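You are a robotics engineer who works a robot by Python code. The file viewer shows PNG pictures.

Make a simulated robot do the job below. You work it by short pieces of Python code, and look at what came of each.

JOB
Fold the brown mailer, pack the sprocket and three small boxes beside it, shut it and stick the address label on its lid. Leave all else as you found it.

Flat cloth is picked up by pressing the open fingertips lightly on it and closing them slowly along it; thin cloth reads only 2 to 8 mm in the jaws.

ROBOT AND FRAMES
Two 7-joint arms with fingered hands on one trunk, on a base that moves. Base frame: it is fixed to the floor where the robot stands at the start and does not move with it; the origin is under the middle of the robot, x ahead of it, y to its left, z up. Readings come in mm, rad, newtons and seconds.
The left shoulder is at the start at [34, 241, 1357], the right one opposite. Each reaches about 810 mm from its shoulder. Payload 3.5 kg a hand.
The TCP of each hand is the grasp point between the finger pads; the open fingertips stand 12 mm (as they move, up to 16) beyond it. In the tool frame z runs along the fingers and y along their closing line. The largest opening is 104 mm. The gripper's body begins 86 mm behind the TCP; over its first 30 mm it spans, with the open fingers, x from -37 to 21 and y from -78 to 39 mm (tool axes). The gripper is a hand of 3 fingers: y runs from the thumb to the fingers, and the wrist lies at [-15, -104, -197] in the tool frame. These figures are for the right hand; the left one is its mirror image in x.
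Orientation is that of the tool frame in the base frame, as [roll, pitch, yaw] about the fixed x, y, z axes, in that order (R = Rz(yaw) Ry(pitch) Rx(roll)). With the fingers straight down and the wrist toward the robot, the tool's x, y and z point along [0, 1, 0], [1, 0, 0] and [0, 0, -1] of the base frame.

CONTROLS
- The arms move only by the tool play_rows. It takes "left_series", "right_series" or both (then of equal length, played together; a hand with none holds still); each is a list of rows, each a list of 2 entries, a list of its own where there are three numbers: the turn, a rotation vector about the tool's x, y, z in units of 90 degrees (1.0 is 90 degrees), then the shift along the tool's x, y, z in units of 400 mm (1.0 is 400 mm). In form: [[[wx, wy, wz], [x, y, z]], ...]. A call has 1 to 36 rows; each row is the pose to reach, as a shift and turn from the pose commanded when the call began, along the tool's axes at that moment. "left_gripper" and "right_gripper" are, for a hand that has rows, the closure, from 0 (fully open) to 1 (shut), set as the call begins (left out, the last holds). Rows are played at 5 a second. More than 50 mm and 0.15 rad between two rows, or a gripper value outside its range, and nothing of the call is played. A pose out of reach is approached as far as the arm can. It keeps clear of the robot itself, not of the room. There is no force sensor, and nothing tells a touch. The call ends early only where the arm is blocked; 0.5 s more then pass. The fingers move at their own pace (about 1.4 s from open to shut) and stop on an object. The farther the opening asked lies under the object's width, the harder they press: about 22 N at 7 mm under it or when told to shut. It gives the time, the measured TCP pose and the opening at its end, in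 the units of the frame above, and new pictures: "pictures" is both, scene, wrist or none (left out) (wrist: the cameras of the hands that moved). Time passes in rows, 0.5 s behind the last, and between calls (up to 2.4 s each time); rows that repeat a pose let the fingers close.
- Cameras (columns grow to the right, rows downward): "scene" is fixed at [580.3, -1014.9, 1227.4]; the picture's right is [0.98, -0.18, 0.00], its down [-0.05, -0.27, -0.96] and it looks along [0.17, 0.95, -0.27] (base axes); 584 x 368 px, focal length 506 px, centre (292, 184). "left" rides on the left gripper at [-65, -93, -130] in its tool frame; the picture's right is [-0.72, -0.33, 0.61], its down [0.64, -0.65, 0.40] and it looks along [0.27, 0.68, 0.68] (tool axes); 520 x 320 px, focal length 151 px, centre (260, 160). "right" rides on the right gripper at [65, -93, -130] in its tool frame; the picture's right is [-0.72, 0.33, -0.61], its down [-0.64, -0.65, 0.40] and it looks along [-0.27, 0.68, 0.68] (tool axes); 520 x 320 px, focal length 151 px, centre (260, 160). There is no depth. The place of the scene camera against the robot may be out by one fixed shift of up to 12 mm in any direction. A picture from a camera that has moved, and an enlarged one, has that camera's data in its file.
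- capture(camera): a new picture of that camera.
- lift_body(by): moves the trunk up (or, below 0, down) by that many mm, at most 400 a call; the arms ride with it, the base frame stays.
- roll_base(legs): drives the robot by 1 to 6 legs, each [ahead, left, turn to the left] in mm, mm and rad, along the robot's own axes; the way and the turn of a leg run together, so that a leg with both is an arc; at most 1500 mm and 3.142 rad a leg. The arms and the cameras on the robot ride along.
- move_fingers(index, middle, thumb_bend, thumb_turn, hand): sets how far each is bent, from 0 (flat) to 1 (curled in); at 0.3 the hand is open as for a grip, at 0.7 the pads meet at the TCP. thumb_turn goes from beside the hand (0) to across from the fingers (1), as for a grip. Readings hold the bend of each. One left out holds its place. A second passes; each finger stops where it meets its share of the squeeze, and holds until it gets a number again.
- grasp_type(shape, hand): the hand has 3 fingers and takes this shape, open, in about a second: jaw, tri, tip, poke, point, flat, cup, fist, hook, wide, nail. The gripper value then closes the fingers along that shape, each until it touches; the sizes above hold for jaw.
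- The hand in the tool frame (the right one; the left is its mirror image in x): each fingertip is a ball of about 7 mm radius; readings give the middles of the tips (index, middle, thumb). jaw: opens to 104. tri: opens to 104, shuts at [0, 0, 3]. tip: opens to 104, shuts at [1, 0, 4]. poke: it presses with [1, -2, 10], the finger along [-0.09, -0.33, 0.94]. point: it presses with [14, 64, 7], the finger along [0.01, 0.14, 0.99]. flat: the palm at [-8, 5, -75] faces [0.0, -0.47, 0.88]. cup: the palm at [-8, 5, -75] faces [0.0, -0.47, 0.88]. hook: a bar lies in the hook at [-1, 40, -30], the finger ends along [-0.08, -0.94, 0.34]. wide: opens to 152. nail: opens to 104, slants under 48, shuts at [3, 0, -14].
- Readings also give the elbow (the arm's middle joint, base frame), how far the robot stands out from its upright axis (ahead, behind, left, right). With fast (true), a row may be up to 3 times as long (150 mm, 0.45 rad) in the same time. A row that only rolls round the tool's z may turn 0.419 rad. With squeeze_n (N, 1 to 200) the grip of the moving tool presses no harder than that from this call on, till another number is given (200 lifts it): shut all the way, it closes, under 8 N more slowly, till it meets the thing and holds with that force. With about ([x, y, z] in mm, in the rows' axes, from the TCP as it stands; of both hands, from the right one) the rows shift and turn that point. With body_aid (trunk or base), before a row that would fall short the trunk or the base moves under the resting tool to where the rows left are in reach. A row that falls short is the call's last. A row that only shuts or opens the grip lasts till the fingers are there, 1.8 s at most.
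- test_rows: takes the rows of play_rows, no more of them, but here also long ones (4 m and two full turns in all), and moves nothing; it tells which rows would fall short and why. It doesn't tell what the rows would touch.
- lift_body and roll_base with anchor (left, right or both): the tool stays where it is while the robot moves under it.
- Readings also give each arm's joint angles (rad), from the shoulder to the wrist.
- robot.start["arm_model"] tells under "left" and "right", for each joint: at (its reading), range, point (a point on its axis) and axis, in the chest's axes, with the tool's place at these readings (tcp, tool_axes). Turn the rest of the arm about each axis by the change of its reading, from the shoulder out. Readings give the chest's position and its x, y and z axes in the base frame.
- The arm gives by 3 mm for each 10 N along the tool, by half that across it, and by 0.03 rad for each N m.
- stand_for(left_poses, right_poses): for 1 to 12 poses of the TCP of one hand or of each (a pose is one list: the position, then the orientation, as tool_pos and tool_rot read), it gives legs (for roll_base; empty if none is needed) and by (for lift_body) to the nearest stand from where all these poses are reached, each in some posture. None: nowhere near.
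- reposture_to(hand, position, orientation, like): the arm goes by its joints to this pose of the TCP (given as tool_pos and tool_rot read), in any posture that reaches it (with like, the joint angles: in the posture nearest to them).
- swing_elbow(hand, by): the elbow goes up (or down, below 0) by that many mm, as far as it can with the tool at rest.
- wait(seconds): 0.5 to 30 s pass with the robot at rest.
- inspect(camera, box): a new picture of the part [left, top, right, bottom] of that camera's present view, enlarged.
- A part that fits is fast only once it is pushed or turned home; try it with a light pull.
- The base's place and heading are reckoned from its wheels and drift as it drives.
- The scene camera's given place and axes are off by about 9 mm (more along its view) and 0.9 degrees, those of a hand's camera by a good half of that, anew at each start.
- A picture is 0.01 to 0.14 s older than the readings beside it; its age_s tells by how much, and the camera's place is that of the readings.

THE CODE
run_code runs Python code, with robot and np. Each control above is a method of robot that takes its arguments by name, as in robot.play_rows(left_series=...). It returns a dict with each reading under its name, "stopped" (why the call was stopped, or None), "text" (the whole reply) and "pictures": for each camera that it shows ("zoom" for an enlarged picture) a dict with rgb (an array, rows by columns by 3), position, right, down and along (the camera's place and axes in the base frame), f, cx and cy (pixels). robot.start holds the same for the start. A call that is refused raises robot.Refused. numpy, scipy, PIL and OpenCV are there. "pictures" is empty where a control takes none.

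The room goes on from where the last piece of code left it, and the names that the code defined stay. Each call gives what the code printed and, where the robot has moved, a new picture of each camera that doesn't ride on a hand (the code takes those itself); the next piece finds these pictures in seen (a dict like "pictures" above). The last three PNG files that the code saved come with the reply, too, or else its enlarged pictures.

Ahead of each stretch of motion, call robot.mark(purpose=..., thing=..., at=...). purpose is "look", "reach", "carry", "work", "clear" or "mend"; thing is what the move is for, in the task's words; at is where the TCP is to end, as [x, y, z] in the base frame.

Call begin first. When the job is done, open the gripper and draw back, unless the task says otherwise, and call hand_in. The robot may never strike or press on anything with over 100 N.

Request:
begin()

```text
The code runs in /workdir/runs/start0.
clock: 0.0
left_tool_pos: [422.2, 481.7, 1141.0]
left_tool_rot: [3.141, -0.001, 1.569]
left_opening: 103.7
left_shape: jaw
left_bend: [0.3, 0.3, 0.3, 0.97]
left_fingertips: [[-6.1, 57.1, 3.1], [10.8, 58.7, 4.4], [0.7, -59.2, 1.7]]
left_joint angles: [0.033, 1.103, 0.34, 1.908, 1.094, -1.374, 0.157]
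left_elbow: [60.3, 514.0, 1229.0]
right_tool_pos: [471.8, -275.3, 1097.5]
right_tool_rot: [3.141, -0.002, 1.571]
right_opening: 103.6
right_shape: jaw
right_bend: [0.3, 0.3, 0.3, 0.97]
right_fingertips: [[6.3, 58.1, 3.6], [-11.5, 58.8, 3.1], [0.3, -59.0, 2.3]]
right_joint angles: [0.436, 0.457, -0.126, 2.087, 0.41, -1.744, 0.326]
right_elbow: [165.5, -368.6, 1119.1]
trunk travel left (down, up): [-452.0, 302.0]
robot x, y, heading: [-3.2, -0.9, -0.003]
stands out: [547.0, 240.0, 582.0, 438.0]
chest position: [14.6, -0.5, 1357.9]
chest axes: [[0.9993, 0.0, -0.0381], [0.0, 1.0, 0.0], [0.0381, 0.0, 0.9993]]
at 0 s; pictures: scene
```

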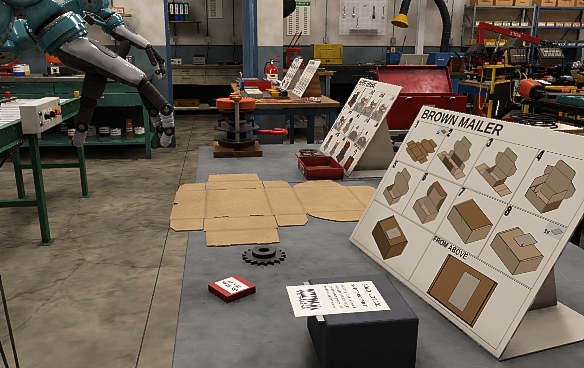

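```python
from PIL import Image
import json
print(robot.start.keys())
print(robot.start['text'] if 'text' in robot.start else '')
print(robot.start['arm_model'])
def save(p,name,scale=1):
    im=Image.fromarray(np.asarray(p['rgb']).astype(np.uint8))
    if scale!=1: im=im.resize((int(im.width*scale),int(im.height*scale)),Image.LANCZOS)
    im.save(name)
r=robot.inspect(camera='scene',box=[340,95,584,368]); z=r['pictures']['zoom']; print(z['rgb'].shape,{k:v for k,v in z.items() if k!='rgb'}); save(z,'a.png')
r=robot.inspect(camera='scene',box=[160,150,400,330]); save(r['pictures']['zoom'],'b.png')
r=robot.inspect(camera='scene',box=[280,60,420,190]); save(r['pictures']['zoom'],'c.png')
```

```text
dict_keys(['stopped', 'text', 'clock', 'left_tool_pos', 'left_tool_rot', 'left_opening', 'left_shape', 'left_bend', 'left_fingertips', 'left_joint angles', 'left_elbow', 'right_tool_pos', 'right_tool_rot', 'right_opening', 'right_shape', 'right_bend', 'right_fingertips', 'right_joint angles', 'right_elbow', 'trunk travel left (down, up)', 'robot x, y, heading', 'stands out', 'chest position', 'chest axes', 'pictures', 'arm_model'])
clock: 0.0
left_tool_pos: [422.2, 481.7, 1141.0]
left_tool_rot: [3.141, -0.001, 1.569]
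left_opening: 103.7
left_shape: jaw
left_bend: [0.3, 0.3, 0.3, 0.97]
left_fingertips: [[-6.1, 57.1, 3.1], [10.8, 58.7, 4.4], [0.7, -59.2, 1.7]]
left_joint angles: [0.033, 1.103, 0.34, 1.908, 1.094, -1.374, 0.157]
left_elbow: [60.3, 514.0, 1229.0]
right_tool_pos: [471.8, -275.3, 1097.5]
right_tool_rot: [3.141, -0.002, 1.571]
right_opening: 103.6
right_shape: jaw
right_bend: [0.3, 0.3, 0.3, 0.97]
right_fingertips: [[6.3, 58.1, 3.6], [-11.5, 58.8, 3.1], [0.3, -59.0, 2.3]]
right_joint angles: [0.436, 0.457, -0.126, 2.087, 0.41, -1.744, 0.326]
right_elbow: [165.5, -368.6, 1119.1]
trunk travel left (down, up): [-452.0, 302.0]
robot x, y, heading: [-3.2, -0.9, -0.003]
stands out: [547.0, 240.0, 582.0, 438.0]
chest position: [14.6, -0.5, 1357.9]
chest axes: [[0.9993, 0.0, -0.0381], [0.0, 1.0, 0.0], [0.0381, 0.0, 0.9993]]
{'left': {'at': [0.03351, 1.10235, 0.34069, 1.90782, 1.09485, -1.37357, 0.15621], 'range': [[-1.15192, 2.96706], [-0.40143, 2.56563], [-2.56563, 2.56563], [0.03491, 2.51327], [-2.86234, 2.86234], [-2.00713, 2.00713], [-3.00197, 3.00197]], 'point': [[20.0, 173.5, 0.0], [20.0, 240.5, 0.0], [21.4, 321.3, -40.8], [51.3, 514.0, -126.6], [138.5, 526.0, -94.7], [304.1, 497.1, -7.6], [338.8, 497.1, -50.3]], 'axis': [[0.0, -1.0, 0.0], [0.9994, 0.0, 0.0335], [-0.0151, -0.8923, 0.4512], [0.3621, -0.4255, -0.8294], [-0.8746, 0.1527, -0.4601], [-0.1207, -0.9878, -0.0983], [-0.6318, 0.0001, 0.7751]], 'slides': [False, False, False, False, False, False, False], 'tcp': [416.0, 482.0, -200.7], 'tool_axes': [[0.0001, 1.0, 0.0], [0.9993, -0.0001, 0.0381], [0.0381, 0.0, -0.9993]]}, 'right': {'at': [0.43616, 0.4564, -0.12531, 2.08794, 0.4105, -1.74393, 0.3255], 'range': [[-1.15192, 2.96706], [-0.40143, 2.56563], [-2.56563, 2.56563], [0.03491, 2.51327], [-2.86234, 2.86234], [-2.00713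, 2.00713], [-3.00197, 3.00197]], 'point': [[20.0, -173.5, 0.0], [20.0, -240.5, 0.0], [54.3, -280.4, -73.6], [160.9, -370.2, -234.8], [238.2, -351.5, -185.4], [354.5, -291.8, -48.6], [389.3, -291.8, -91.2]], 'axis': [[0.0, -1.0, 0.0], [-0.9064, 0.0, -0.4224], [0.3792, -0.4407, -0.8136], [-0.0714, -0.8906, 0.4492], [0.6145, 0.3154, 0.7231], [0.2481, -0.9473, 0.2024], [0.6318, -0.0001, -0.7751]], 'slides': [False, False, False, False, False, False, False], 'tcp': [466.4, -276.7, -241.7], 'tool_axes': [[-0.0003, 1.0, -0.0003], [0.9993, 0.0003, 0.0381], [0.0381, -0.0003, -0.9993]]}}
(368, 584, 3) {'position': array([  580.3, -1014.9,  1227.4]), 'right': array([ 0.9838, -0.1795,  0.    ]), 'down': array([-0.0489, -0.2681, -0.9621]), 'along': array([ 0.1727,  0.9465, -0.2726]), 'f': 681.5, 'cx': 190.4, 'cy': 120.0, 'age_s': 0.118}
at 0 s; pictures: a.png, b.png, c.png
```

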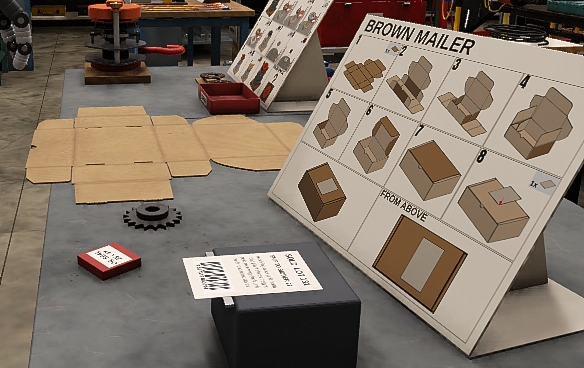

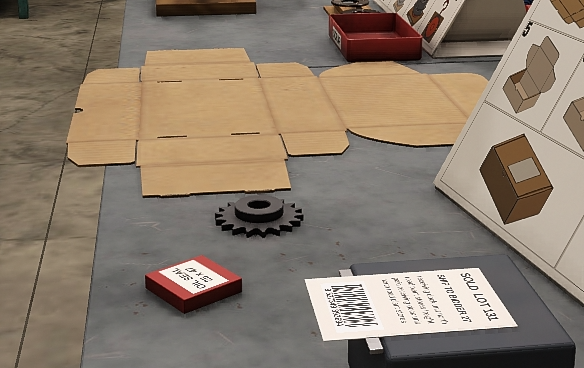

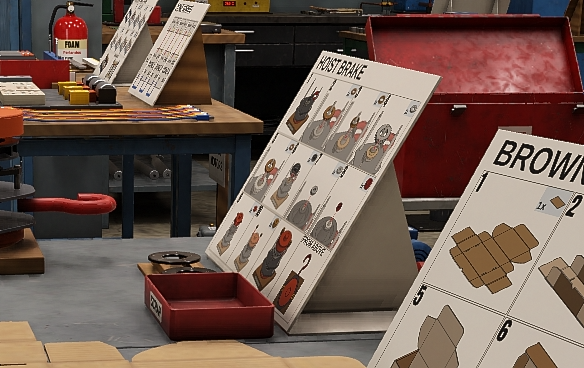

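```python
def zoom(cam,box,name=None,scale=1):
    r=robot.inspect(camera=cam,box=box); z=r['pictures']['zoom']
    if name: save(z,name,scale)
    return z
z=zoom('scene',[390,125,490,188],'a.png',2)
z=zoom('scene',[470,135,584,215],'b.png',2)
z=zoom('scene',[365,160,465,225],'c.png',2)
```

```text
at 0 s; pictures: a.png, b.png, c.png
```

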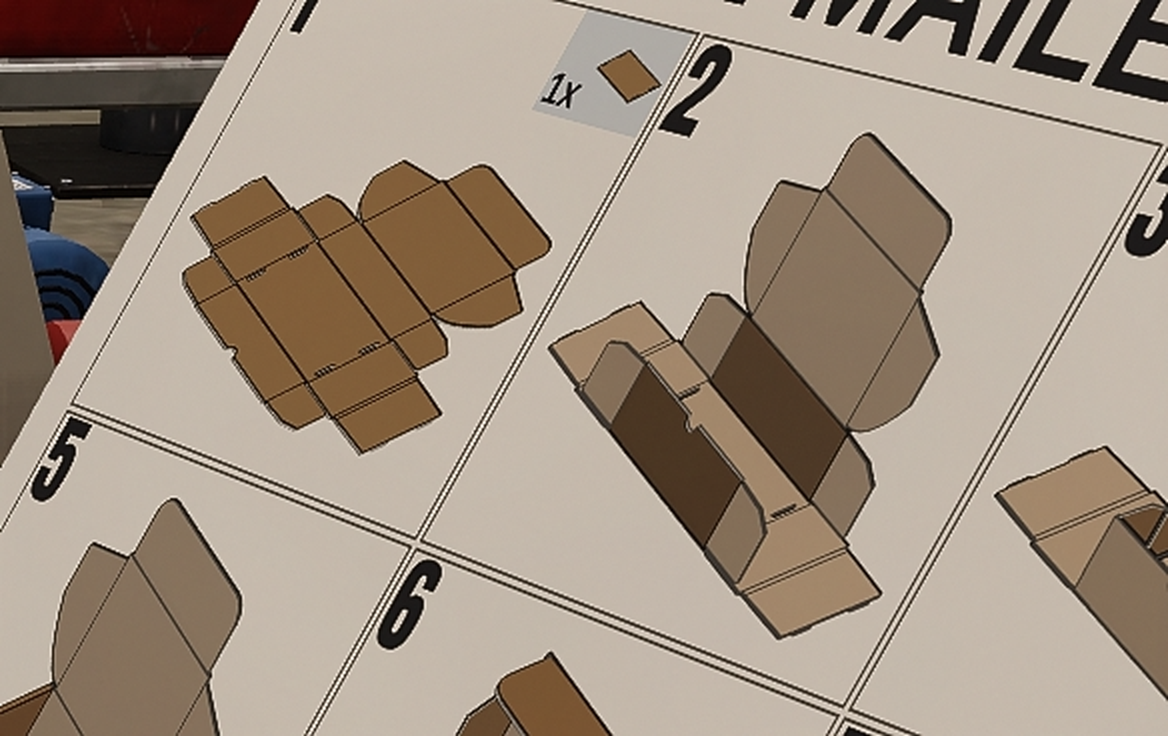

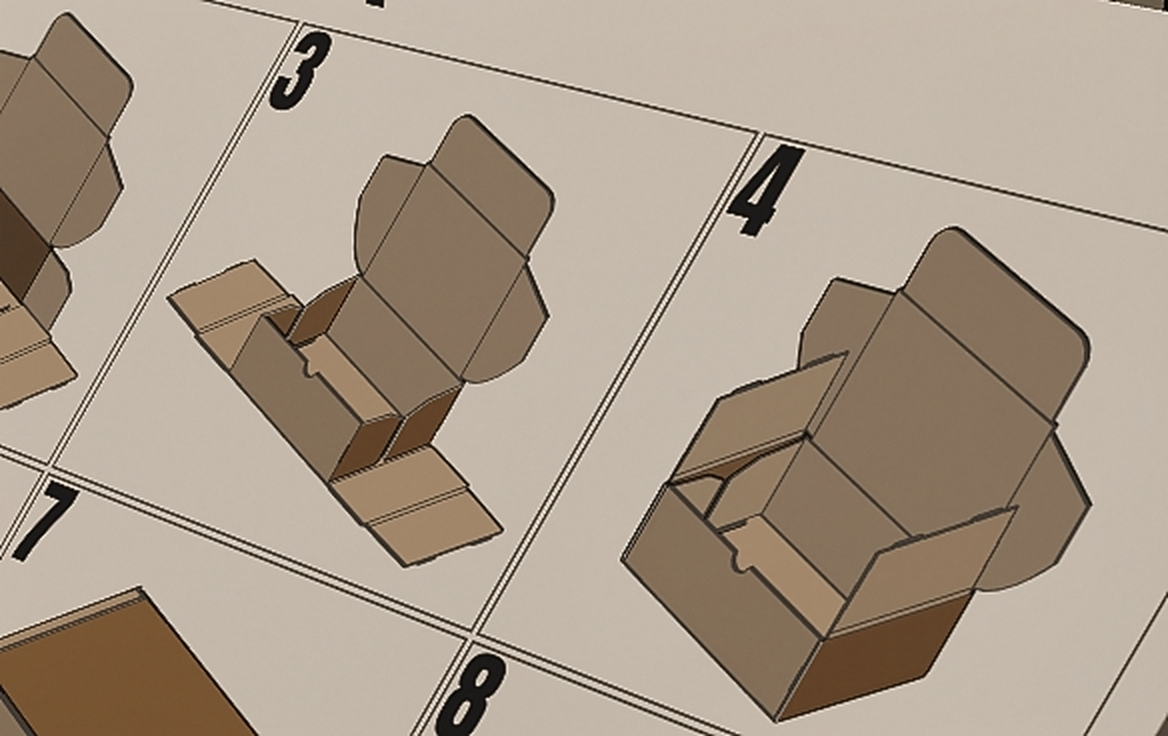

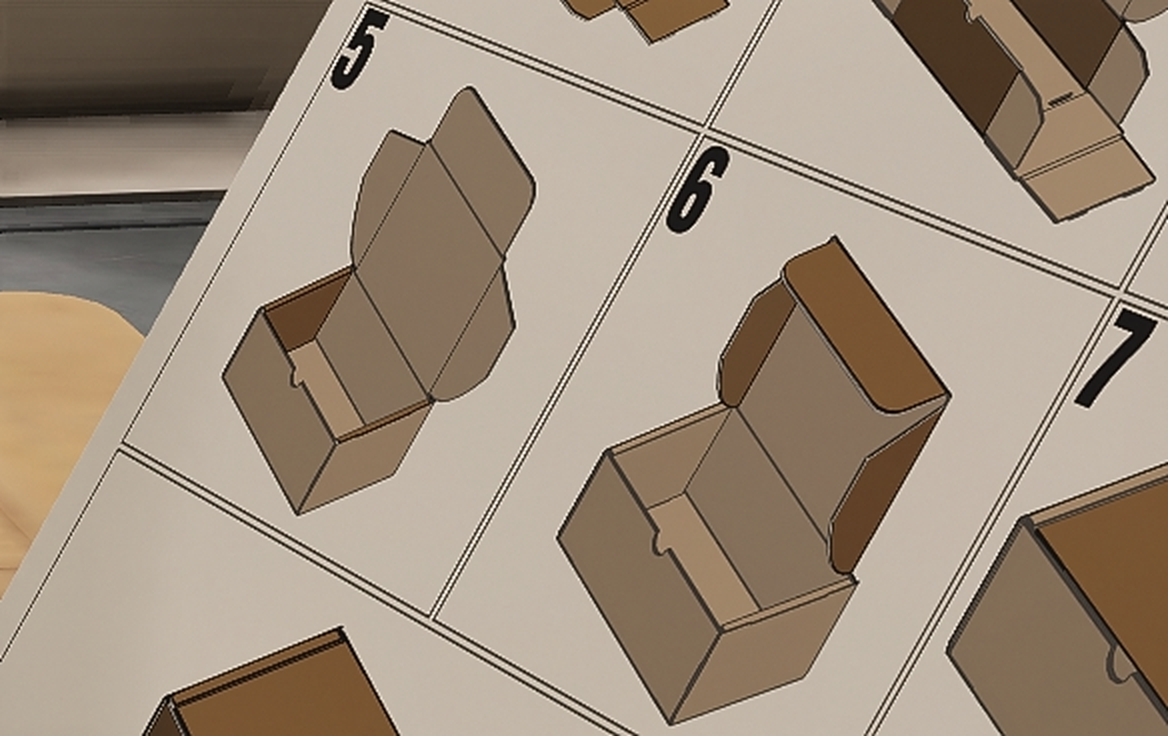

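```python
z=zoom('scene',[440,185,570,280],'a.png',2)
z=zoom('scene',[350,205,520,335],'b.png',2)
```

```text
at 0 s; pictures: a.png, b.png
```

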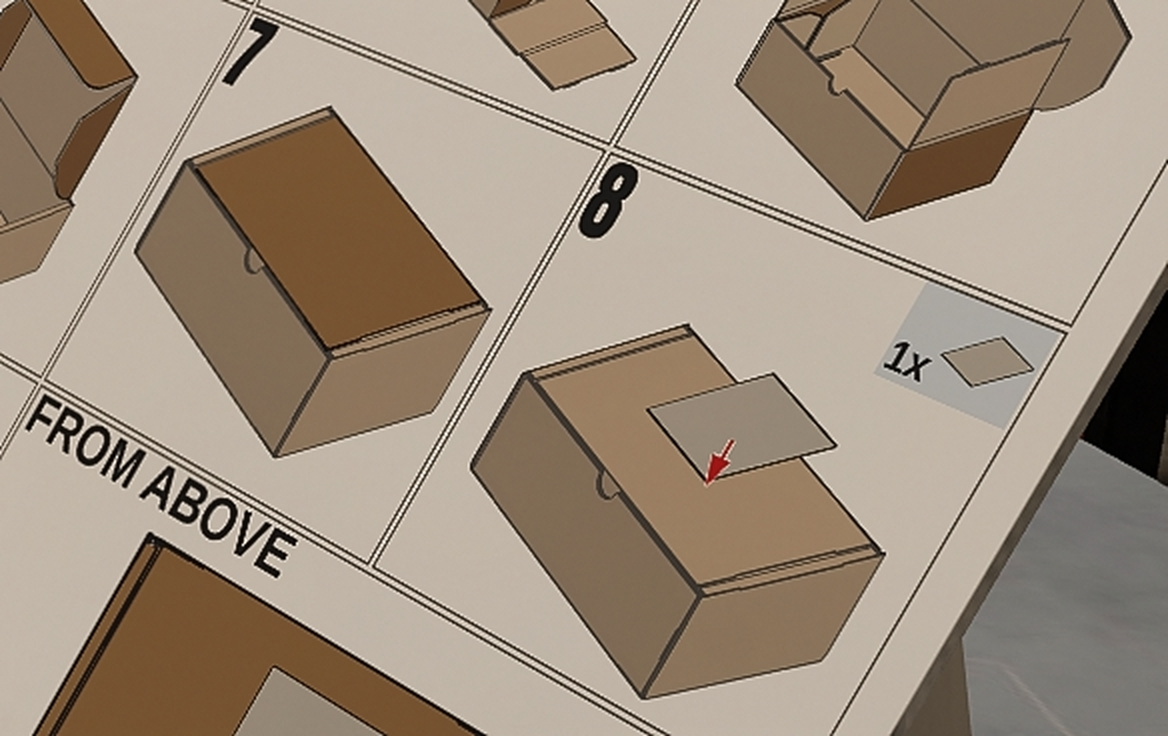

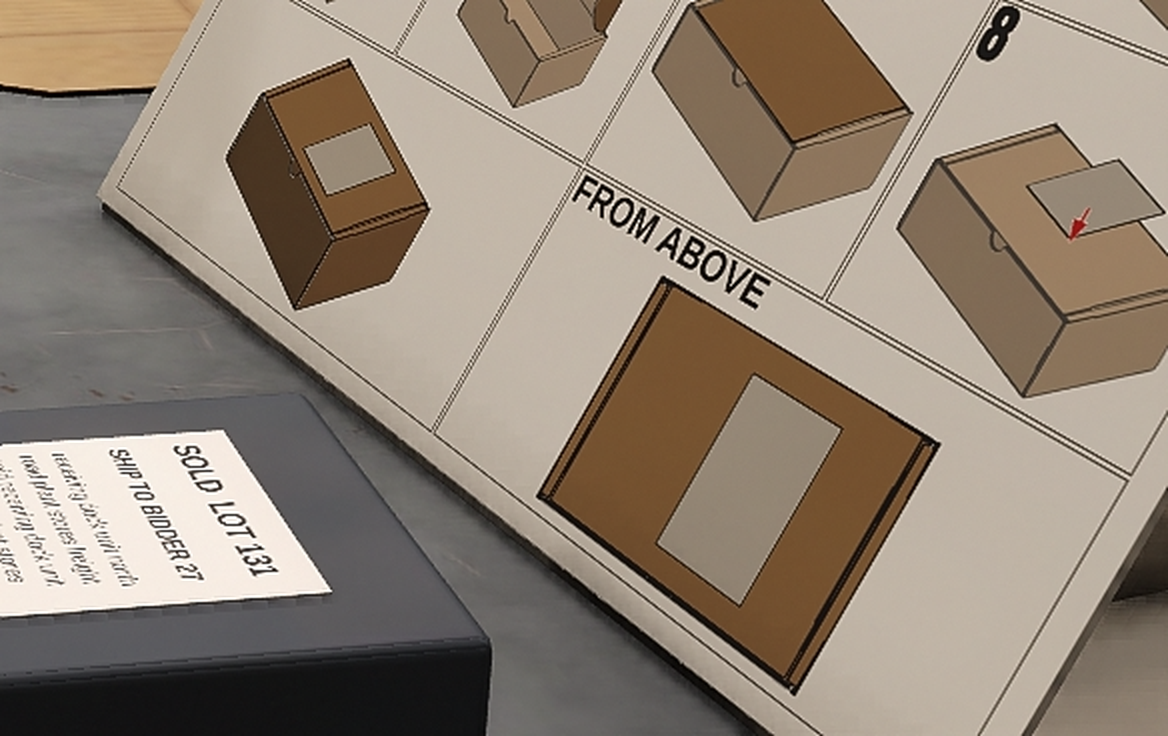

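```python
for c in ['left','right']:
    r=robot.capture(camera=c); p=r['pictures'][c]; save(p,c+'.png',2); print({k:v for k,v in p.items() if k!='rgb'})
r=robot.capture(camera='scene'); p=r['pictures']['scene']; save(p,'scene.png',2); print({k:v for k,v in p.items() if k!='rgb'})
```

```text
{'position': array([ 327.8,  418.4, 1272. ]), 'right': array([-0.3263, -0.7191, -0.6134]), 'down': array([-0.6526,  0.6409, -0.4042]), 'along': array([ 0.6839,  0.2684, -0.6785]), 'f': 150.9, 'cx': 260.0, 'cy': 160.0, 'age_s': 0.13}
{'position': array([ 377.5, -211. , 1228.2]), 'right': array([ 0.3262, -0.72  ,  0.6126]), 'down': array([-0.6533, -0.64  , -0.4043]), 'along': array([ 0.6832, -0.2684, -0.6791]), 'f': 150.9, 'cx': 260.0, 'cy': 160.0, 'age_s': 0.129}
{'position': array([  580.3, -1014.9,  1227.4]), 'right': array([ 0.9838, -0.1795,  0.    ]), 'down': array([-0.0489, -0.2681, -0.9621]), 'along': array([ 0.1727,  0.9465, -0.2726]), 'f': 505.5, 'cx': 292.0, 'cy': 184.0, 'age_s': 0.118}
at 0 s; pictures: left.png, right.png, scene.png
```

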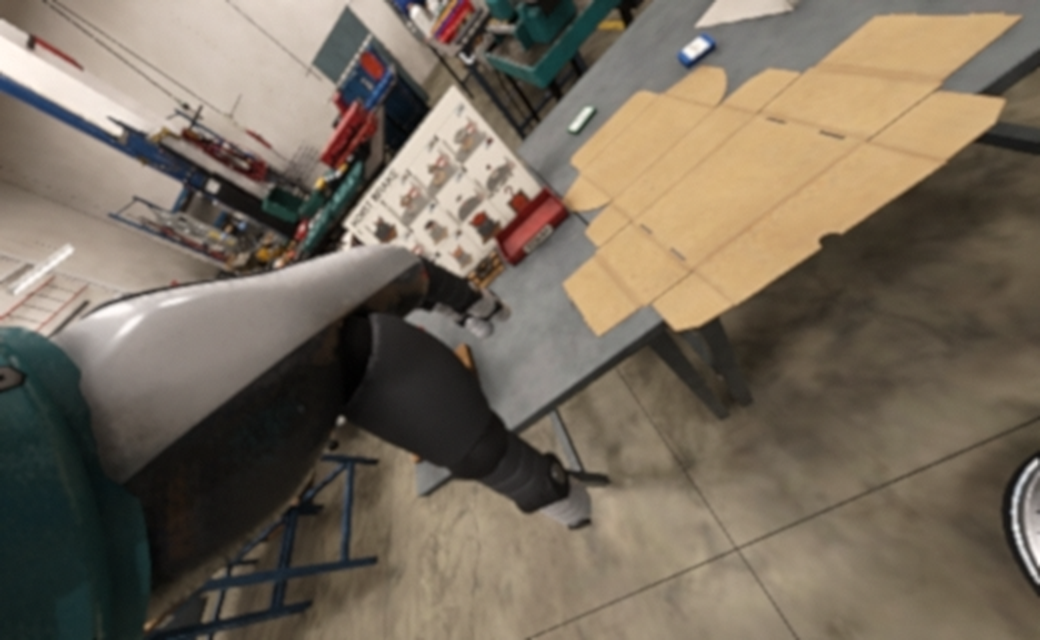

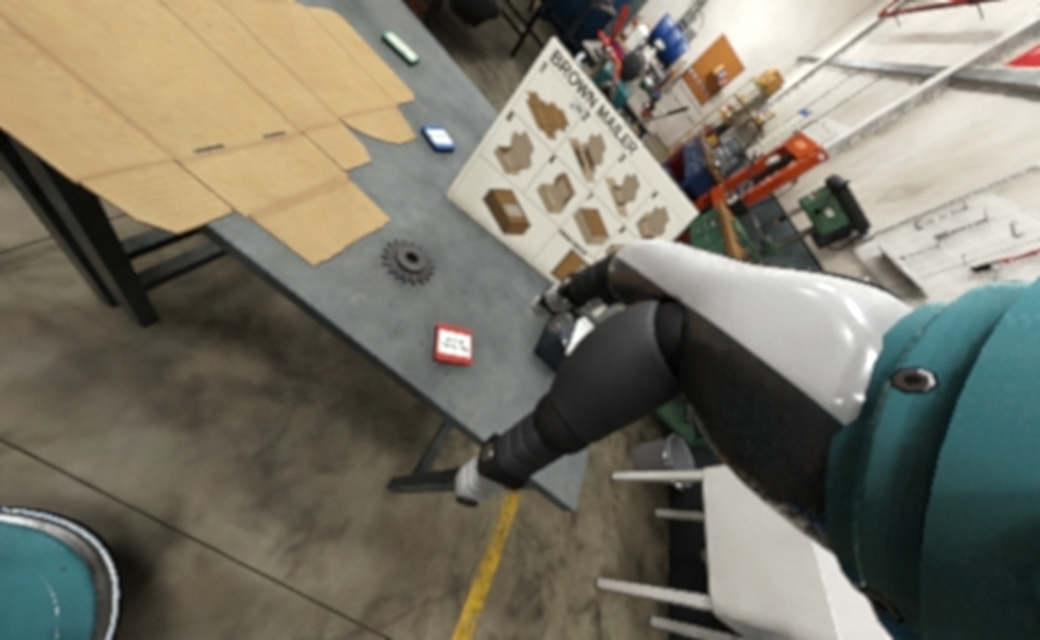

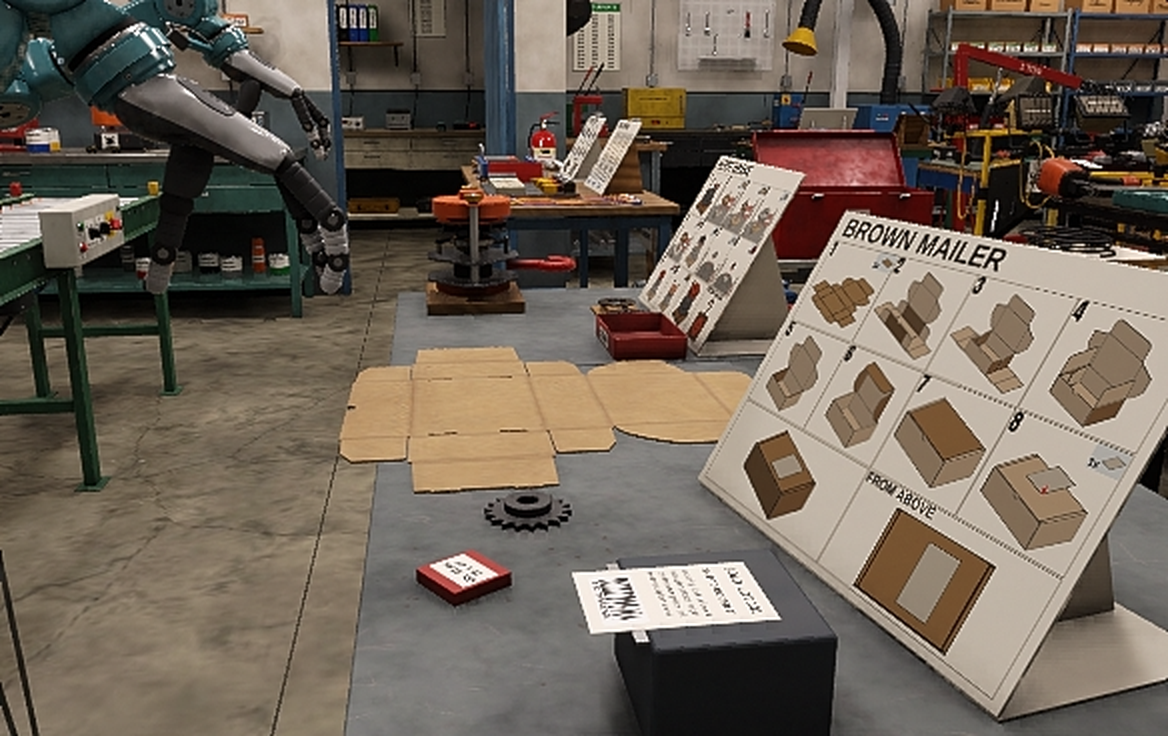

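```python
Z={}
Z['l1']=zoom('left',[270,0,520,175],'a.png',2)
Z['r1']=zoom('right',[0,0,260,190],'b.png',2)
Z['s1']=zoom('scene',[165,165,315,255],'c.png',2)
for k,z in Z.items(): print(k,z['rgb'].shape,z['f'],z['cx'],z['cy'])
```

```text
l1 (320, 520, 3) 276.0 44.6 292.6
r1 (320, 520, 3) 254.2 437.9 269.5
s1 (368, 584, 3) 1968.2 494.5 82.8
at 0 s; pictures: a.png, b.png, c.png
```

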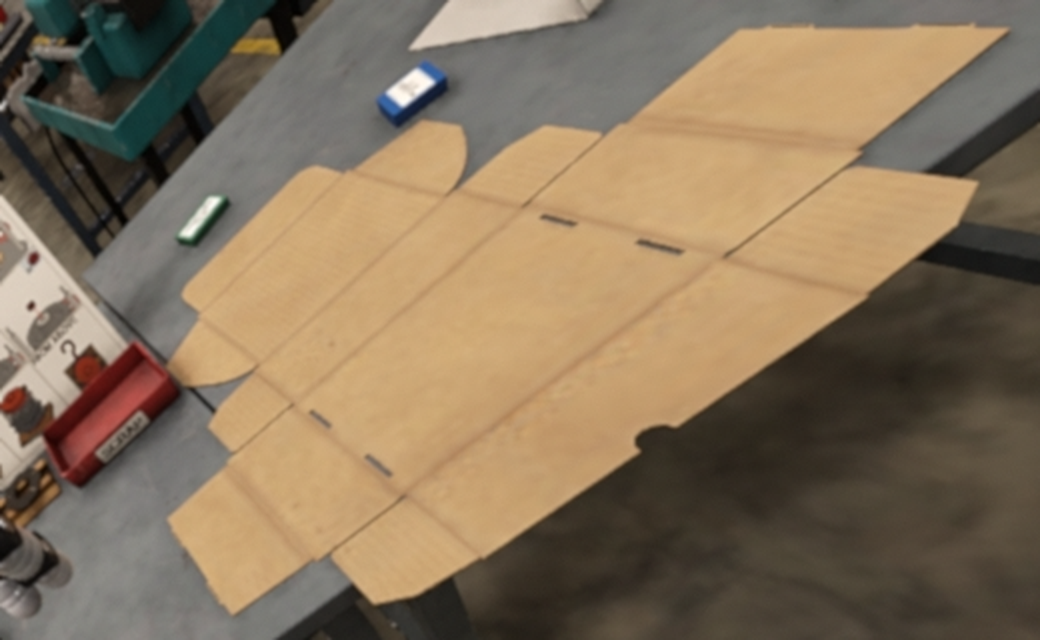

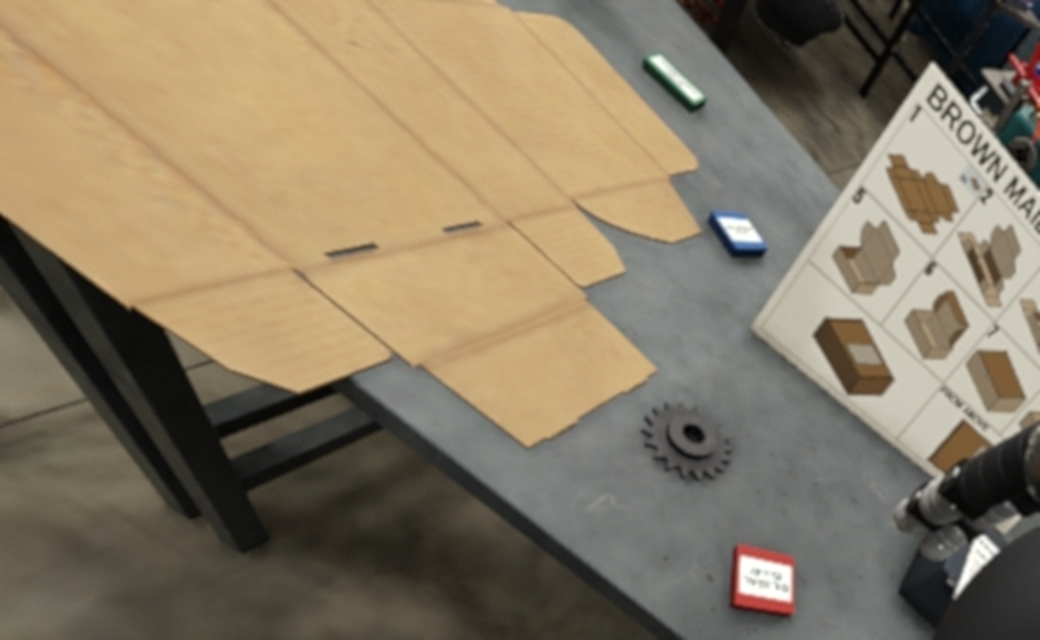

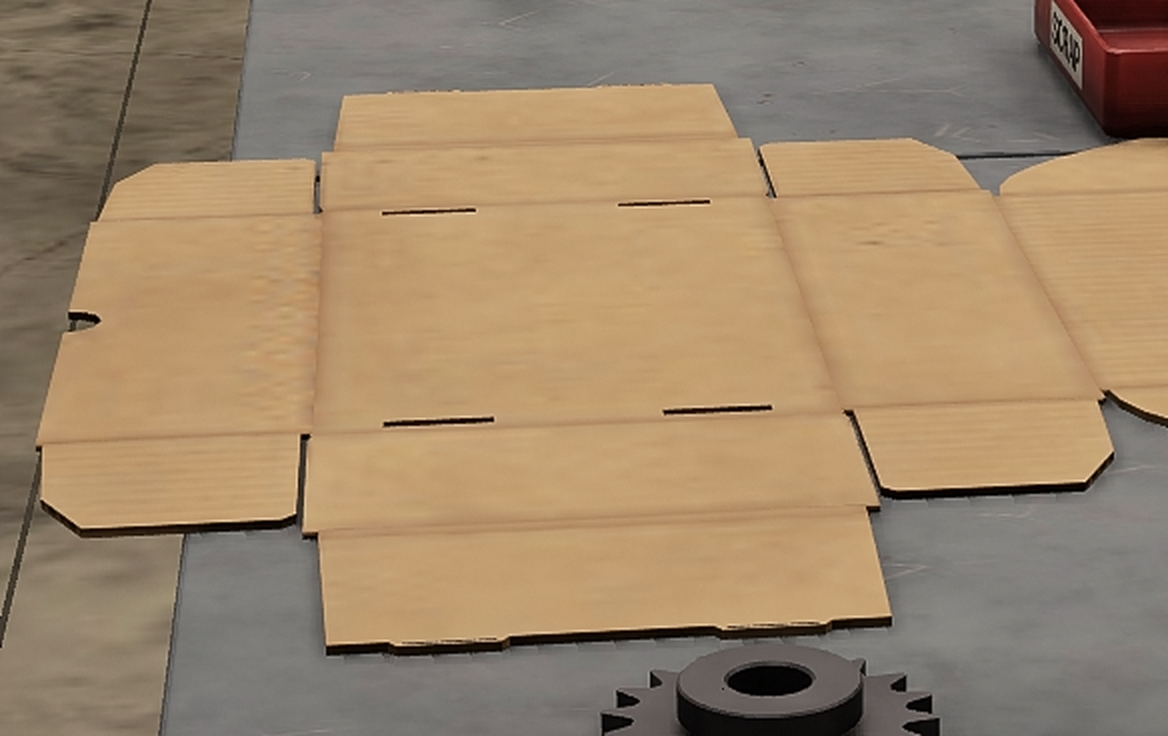

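```python
np.set_printoptions(precision=1,suppress=True,linewidth=150)
def ray(p,u,v,s=2):
    d=p['along']+p['right']*((u/s-p['cx'])/p['f'])+p['down']*((v/s-p['cy'])/p['f'])
    return np.array(p['position'],float),d/np.linalg.norm(d)
def tri(obs):
    A=np.zeros((3,3));b=np.zeros(3);rs=[ray(*o) for o in obs]
    for o,d in rs:
        M=np.eye(3)-np.outer(d,d);A+=M;b+=M@o
    x=np.linalg.solve(A,b)
    return x,[round(float(np.linalg.norm(np.cross(x-o,d))),1) for o,d in rs]
def onz(p,u,v,z,s=2):
    o,d=ray(p,u,v,s);return o+d*(z-o[2])/d[2]
def proj(p,X,s=2):
    X=np.asarray(X,float)-p['position'];w=X@p['along']
    return np.stack([(X@p['right']/w*p['f']+p['cx'])*s,(X@p['down']/w*p['f']+p['cy'])*s],-1)
OBS={'RF0':dict(s1=(384,424),l1=(682,251),r1=(327,254)),
'RF1':dict(s1=(494,419),l1=(638,242),r1=(377,246)),
'RB0':dict(s1=(664,412),l1=(576,223),r1=(444,230)),
'RB1':dict(s1=(772,407),l1=(541,216),r1=(481,224)),
'LF0':dict(s1=(383,213),l1=(390,474)),'LF1':dict(s1=(476,210),l1=(366,456)),
'LB0':dict(s1=(618,205),l1=(329,427)),'LB1':dict(s1=(710,202),l1=(311,411)),
'RiF':dict(s1=(327,645),l1=(1008,29),r1=(528,446)),'RiB':dict(s1=(891,617),l1=(738,30),r1=(656,371)),
'LiF':dict(s1=(343,96),l1=(233,613)),'LiB':dict(s1=(713,84),l1=(167,518)),
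'FR':dict(s1=(37,443),l1=(868,295),r1=(131,307)),'FL':dict(s1=(91,222),l1=(484,558)),
'lidRc':dict(l1=(421,121),r1=(700,233)),'tuckR':dict(l1=(343,172),r1=(669,175)),
'hingeR':dict(s1=(1103,392),l1=(452,190),r1=(577,203)),
}
for k,o in OBS.items():
    x,e=tri([(Z[c],*uv) for c,uv in o.items()]);print(k,x,e, tri([(Z[c],*uv) for c,uv in o.items() if c!='s1'])[0] if len(o)==3 else '')
```

```text
RF0 [606.5  76.5 851. ] [8.3, 1.9, 6.9] [607.9  77.9 856.1]
RF1 [637.7  75.4 849.9] [7.3, 1.3, 6.1] [639.3  76.5 853.7]
RB0 [687.7  73.2 851. ] [8.8, 2.8, 6.1] [689.6  74.4 855.5]
RB1 [719.4  72.4 850. ] [8.2, 2.9, 5.3] [721.9  73.3 853.3]
LF0 [613.1 302.7 845.1] [5.8, 5.8] 
LF1 [644.3 302.3 844.4] [5.1, 5.1] 
LB0 [694.3 301.5 845.2] [6.7, 6.7] 
LB1 [725.6 299.5 845. ] [6.2, 6.2] 
RiF [585.6 -90.  851.5] [6.8, 2.6, 5.7] [585.7 -87.7 857.3]
RiB [727.2 -95.1 850.8] [7.3, 4.7, 3.2] [728.1 -93.6 855. ]
LiF [603.6 473.8 843. ] [6.0, 6.0] 
LiB [746.6 470.2 843.9] [7.3, 7.3] 
FR [507.8  76.3 849.9] [6.6, 1.1, 7.0] [509.2  77.7 854.2]
FL [512.8 309.7 843.1] [3.4, 3.4] 
lidRc [940.5   2.3 851.9] [1.7, 1.7] 
tuckR [978.1  73.5 852.5] [0.9, 0.9] 
hingeR [818.8  67.6 851.5] [9.9, 4.1, 5.9] [823.1  68.2 854.4]
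at 0 s; pictures: none, as the robot has not moved
```

```python
from scipy.spatial.transform import Rotation as Rot
from PIL import ImageDraw
S=robot.start
def RR(rpy): return Rot.from_euler('xyz',rpy).as_matrix()
def tips(st,h):
    return np.array(st[h+'_tool_pos'])+np.array(st[h+'_fingertips'])@RR(st[h+'_tool_rot']).T
def overlay(p,name,pts=(),lines=(),s=2,col='red'):
    im=Image.fromarray(np.asarray(p['rgb']).astype(np.uint8)); im=im.resize((int(im.width*s),int(im.height*s)),Image.LANCZOS)
    d=ImageDraw.Draw(im)
    for X in pts:
        u,v=proj(p,X,s); d.ellipse([u-2,v-2,u+2,v+2],outline=col)
    for L in lines:
        q=proj(p,np.array(L),s); d.line([tuple(a) for a in q],fill=col)
    im.save(name)
Z['s2']=zoom('scene',[55,60,200,155]); overlay(Z['s2'],'a.png',list(tips(S,'left'))+list(tips(S,'right')))
Z['l2']=zoom('left',[190,120,330,280]); overlay(Z['l2'],'b.png',list(tips(S,'left')))
Z['r2']=zoom('right',[200,110,340,270]); overlay(Z['r2'],'c.png',list(tips(S,'right')))
print(proj(Z['s2'],tips(S,'left')),proj(Z['s2'],tips(S,'right')),proj(Z['l2'],tips(S,'left')),proj(Z['r2'],tips(S,'right')))
```

```text
[[844.7 108.1]
 [852.6 108.8]
 [512.  106.8]] [[879.  591.6]
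 [877.2 606.4]
 [210.8 612.1]] [[496.3 136.8]
 [463.8 166.2]
 [629.5 489.8]] [[506.4 176.6]
 [543.1 207.2]
 [370.4 528.7]]
at 0 s; pictures: a.png, b.png, c.png
```

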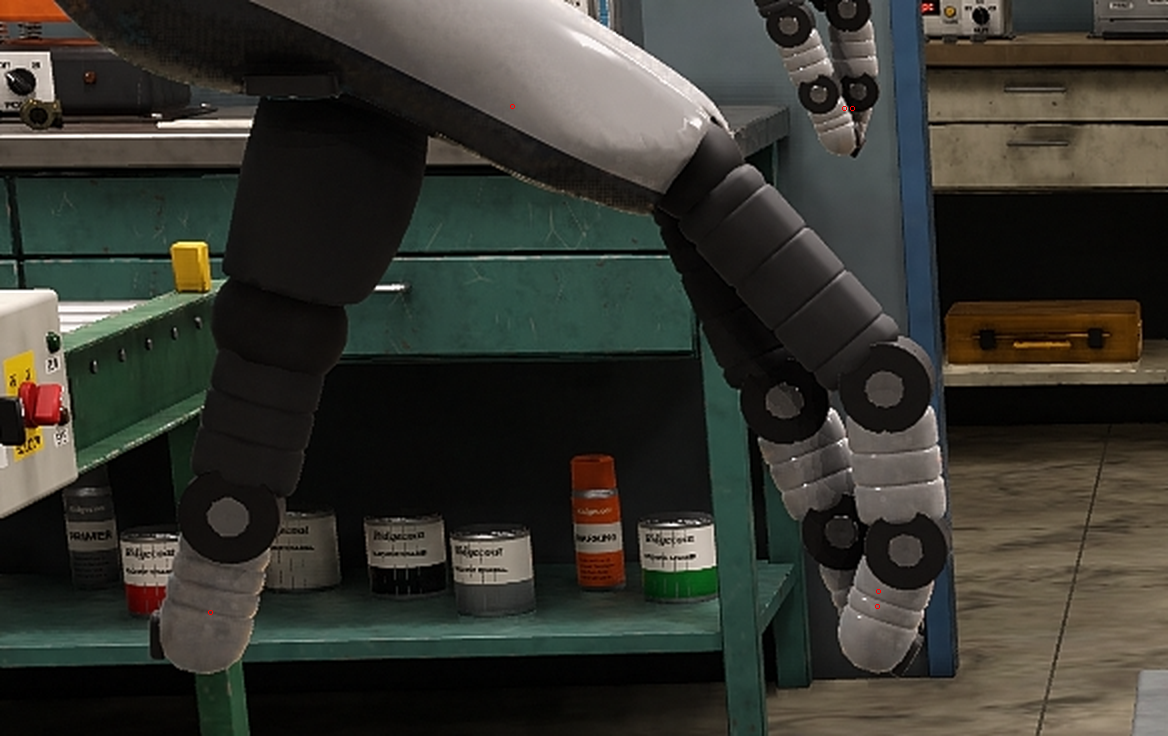

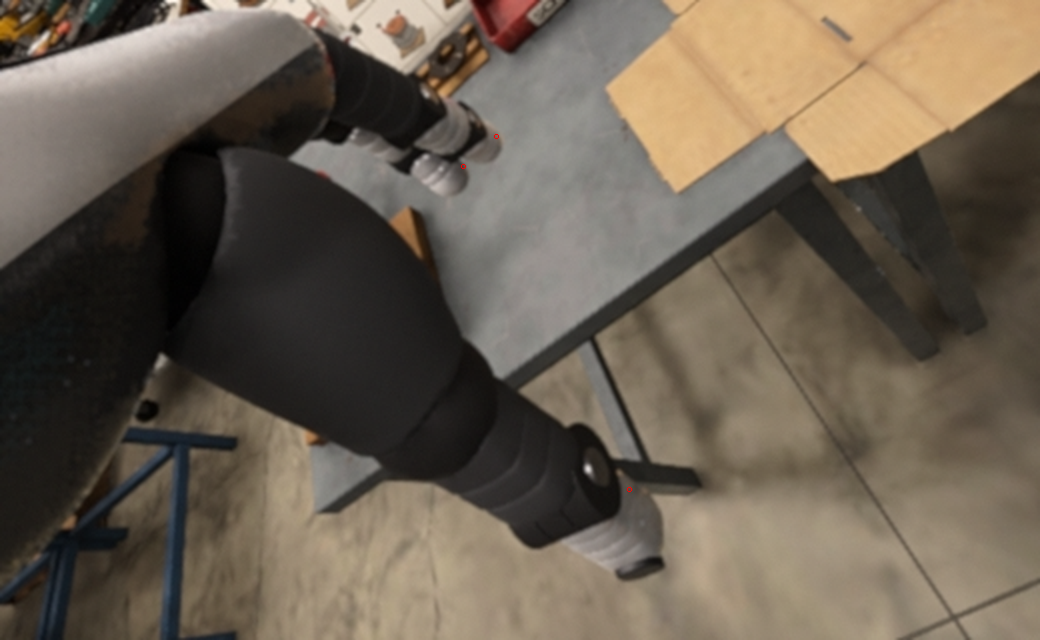

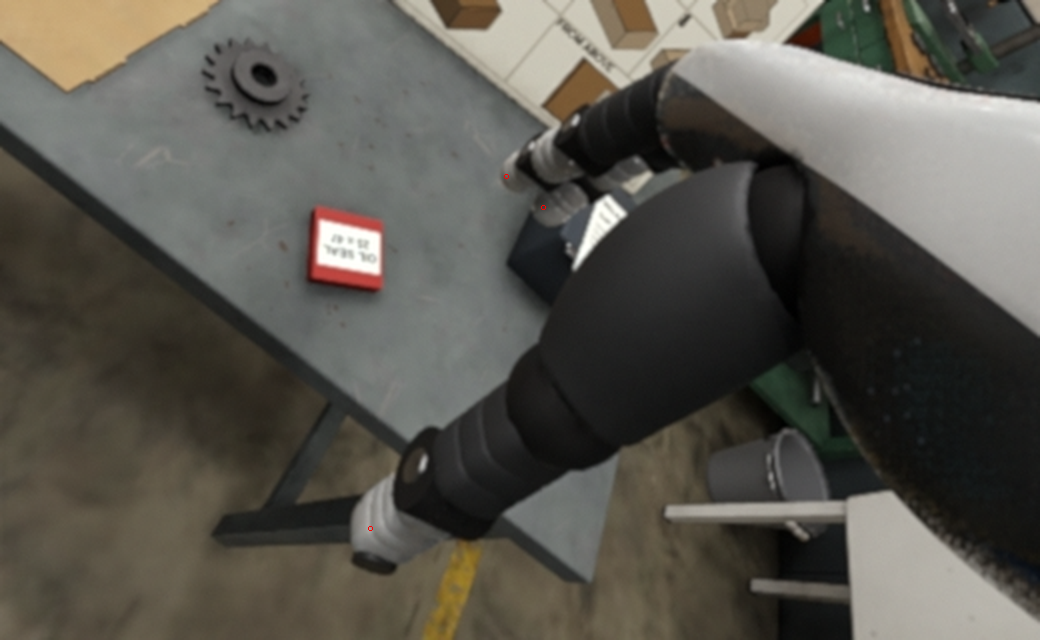

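```python
from scipy.optimize import least_squares
import cv2
for k,z in Z.items(): z['cam']={'l':'left','r':'right','s':'scene'}[k[0]]
CAL={c:np.zeros(6) for c in ['scene','left','right']}
def corr(p,cal=None):
    c=(cal or CAL)[p['cam']]
    M=np.stack([p['right'],p['down'],p['along']],1)
    U,_,Vt=np.linalg.svd(M);M=U@Vt
    M2=M@Rot.from_rotvec(np.radians(c[3:])).as_matrix()
    q=dict(p);q['position']=p['position']+M@c[:3];q['right'],q['down'],q['along']=M2.T
    return q
KN=[('s2',tips(S,'right')[2],(205,630),5),('s2',tips(S,'right')[1],(881,630),5),('s2',tips(S,'left')[0],(838,137),5),
    ('l2',tips(S,'left')[0],(484,146),6),('l2',tips(S,'left')[1],(446,175),6),('r2',tips(S,'right')[0],(519,176),6),('r2',tips(S,'right')[1],(556,205),8)]
names=list(OBS)
X0=np.array([tri([(Z[c],*uv) for c,uv in OBS[k].items()])[0][:2] for k in names])
def res(x):
    cal={c:x[6*i:6*i+6] for i,c in enumerate(CAL)};zt=x[18];P=x[19:].reshape(-1,2);r=[]
    C={k:corr(z,cal) for k,z in Z.items()}
    for k,p in zip(names,P):
        for c,uv in OBS[k].items(): r+=list((proj(C[c],[*p,zt])-uv)/(3 if c=='s1' else 1.5))
    for c,X,uv,s in KN: r+=list((proj(C[c],X)-uv)/s)
    r+=list(cal['scene']/[7,7,9,.55,.55,.55])+list(cal['left']/[3,3,4,.35,.35,.35])+list(cal['right']/[3,3,4,.35,.35,.35])
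    return np.array(r)
s=least_squares(res,np.r_[np.zeros(18),850,X0.ravel()])
for i,c in enumerate(CAL): CAL[c]=s.x[6*i:6*i+6]; print(c,np.round(CAL[c],2).tolist())
sd=np.sqrt(np.diag(np.linalg.inv(s.jac.T@s.jac)))
print(s.x[18],sd[18],sd[19:23],s.cost,len(s.fun)); print(s.fun)
for k,p in zip(names,s.x[19:].reshape(-1,2)): print(k,p)
ZB=s.x[18]
def ortho(p,x0,x1,y0,y1,z,sc,name=None,grid=50):
    xs=np.arange(x1,x0,-1/sc);ys=np.arange(y1,y0,-1/sc)
    X,Y=np.meshgrid(xs,ys,indexing='ij');P=np.stack([X,Y,np.full_like(X,z)],-1)
    uv=proj(p,P,1)-0.5
    im=cv2.remap(np.asarray(p['rgb']).astype(np.uint8),uv[...,0].astype(np.float32),uv[...,1].astype(np.float32),cv2.INTER_CUBIC)
    im=Image.fromarray(im);d=ImageDraw.Draw(im)
    if grid:
      for x in np.arange(np.ceil(x0/grid)*grid,x1,grid):
        d.text((2,(x1-x)*sc-5),str(int(x)),fill='yellow')
        for y in np.arange(np.ceil(y0/grid)*grid,y1,grid):
            u,v=(y1-y)*sc,(x1-x)*sc; d.line([u-3,v,u+3,v],fill='cyan');d.line([u,v-3,u,v+3],fill='cyan')
      for y in np.arange(np.ceil(y0/grid)*grid,y1,grid): d.text(((y1-y)*sc-8,2),str(int(y)),fill='yellow')
    if name: im.save(name)
    return im
ortho(corr(Z['l1']),480,1230,-250,600,ZB,1.3,'a.png')
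ortho(corr(Z['r1']),480,1230,-450,400,ZB,1.3,'b.png')
ortho(corr(Z['s1']),480,900,-150,500,ZB,2,'c.png');
```

```text
scene [-4.61, 1.45, 3.56, 0.54, 0.3, -0.19]
left [3.54, -2.73, 7.03, -0.13, 0.12, 0.34]
right [-3.09, 1.8, -2.1, 0.22, -0.11, -0.53]
851.8895131639498 1.3679137265204746 [1.3 1.5 1.4 1.5] 16.423162738810326 116
[ 0.   0.  -0.3  1.2  0.2  1.2 -0.4  0.2 -0.4 -0.8 -0.1 -0.3  0.   0.1 -0.2  0.9  0.2  0.9 -0.1  0.2  0.  -0.4 -0.  -0.5  0.5  0.1  0.4  0.6 -0.4
 -0.1 -0.3 -0.5  0.2 -0.3  0.3  0.3 -0.3 -0.1 -0.3 -0.4  0.  -0.4 -0.1  0.2  0.1  0.7 -0.1 -0.9  0.6 -0.   0.6 -1.   0.3  0.2  0.2  0.4  0.   0.
  0.   0.   0.1  0.4  0.  -0.9 -0.3 -0.5 -0.5 -0.4 -0.2 -0.5  0.5 -0.3  0.2 -1.1  0.2  0.1  0.2 -0.2  0.6  0.7 -0.   0.5 -0.9  0.8  0.4  0.5 -0.6
 -0.1  0.1 -0.3 -0.1 -0.5  0.7 -0.3 -0.5 -0.3 -0.5  0.  -0.7  0.2  0.4  1.   0.5 -0.4  1.2 -0.9  1.8 -0.4  0.3  1.  -1.   0.6 -0.5  0.6 -0.3 -1.5]
RF0 [603.9  81.4]
RF1 [635.1  80.1]
RB0 [684.8  78.1]
RB1 [716.3  77.1]
LF0 [612.4 304.7]
LF1 [643.2 304. ]
LB0 [692.7 302.9]
LB1 [724.  300.6]
RiF [583.7 -84.6]
RiB [724.8 -89.4]
LiF [603.3 471. ]
LiB [744.9 467.3]
FR [506.2  80.6]
FL [513.2 312.1]
lidRc [930.6   7.2]
tuckR [967.   77.3]
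hingeR [815.3  72.4]
at 0 s; pictures: a.png, b.png, c.png
```

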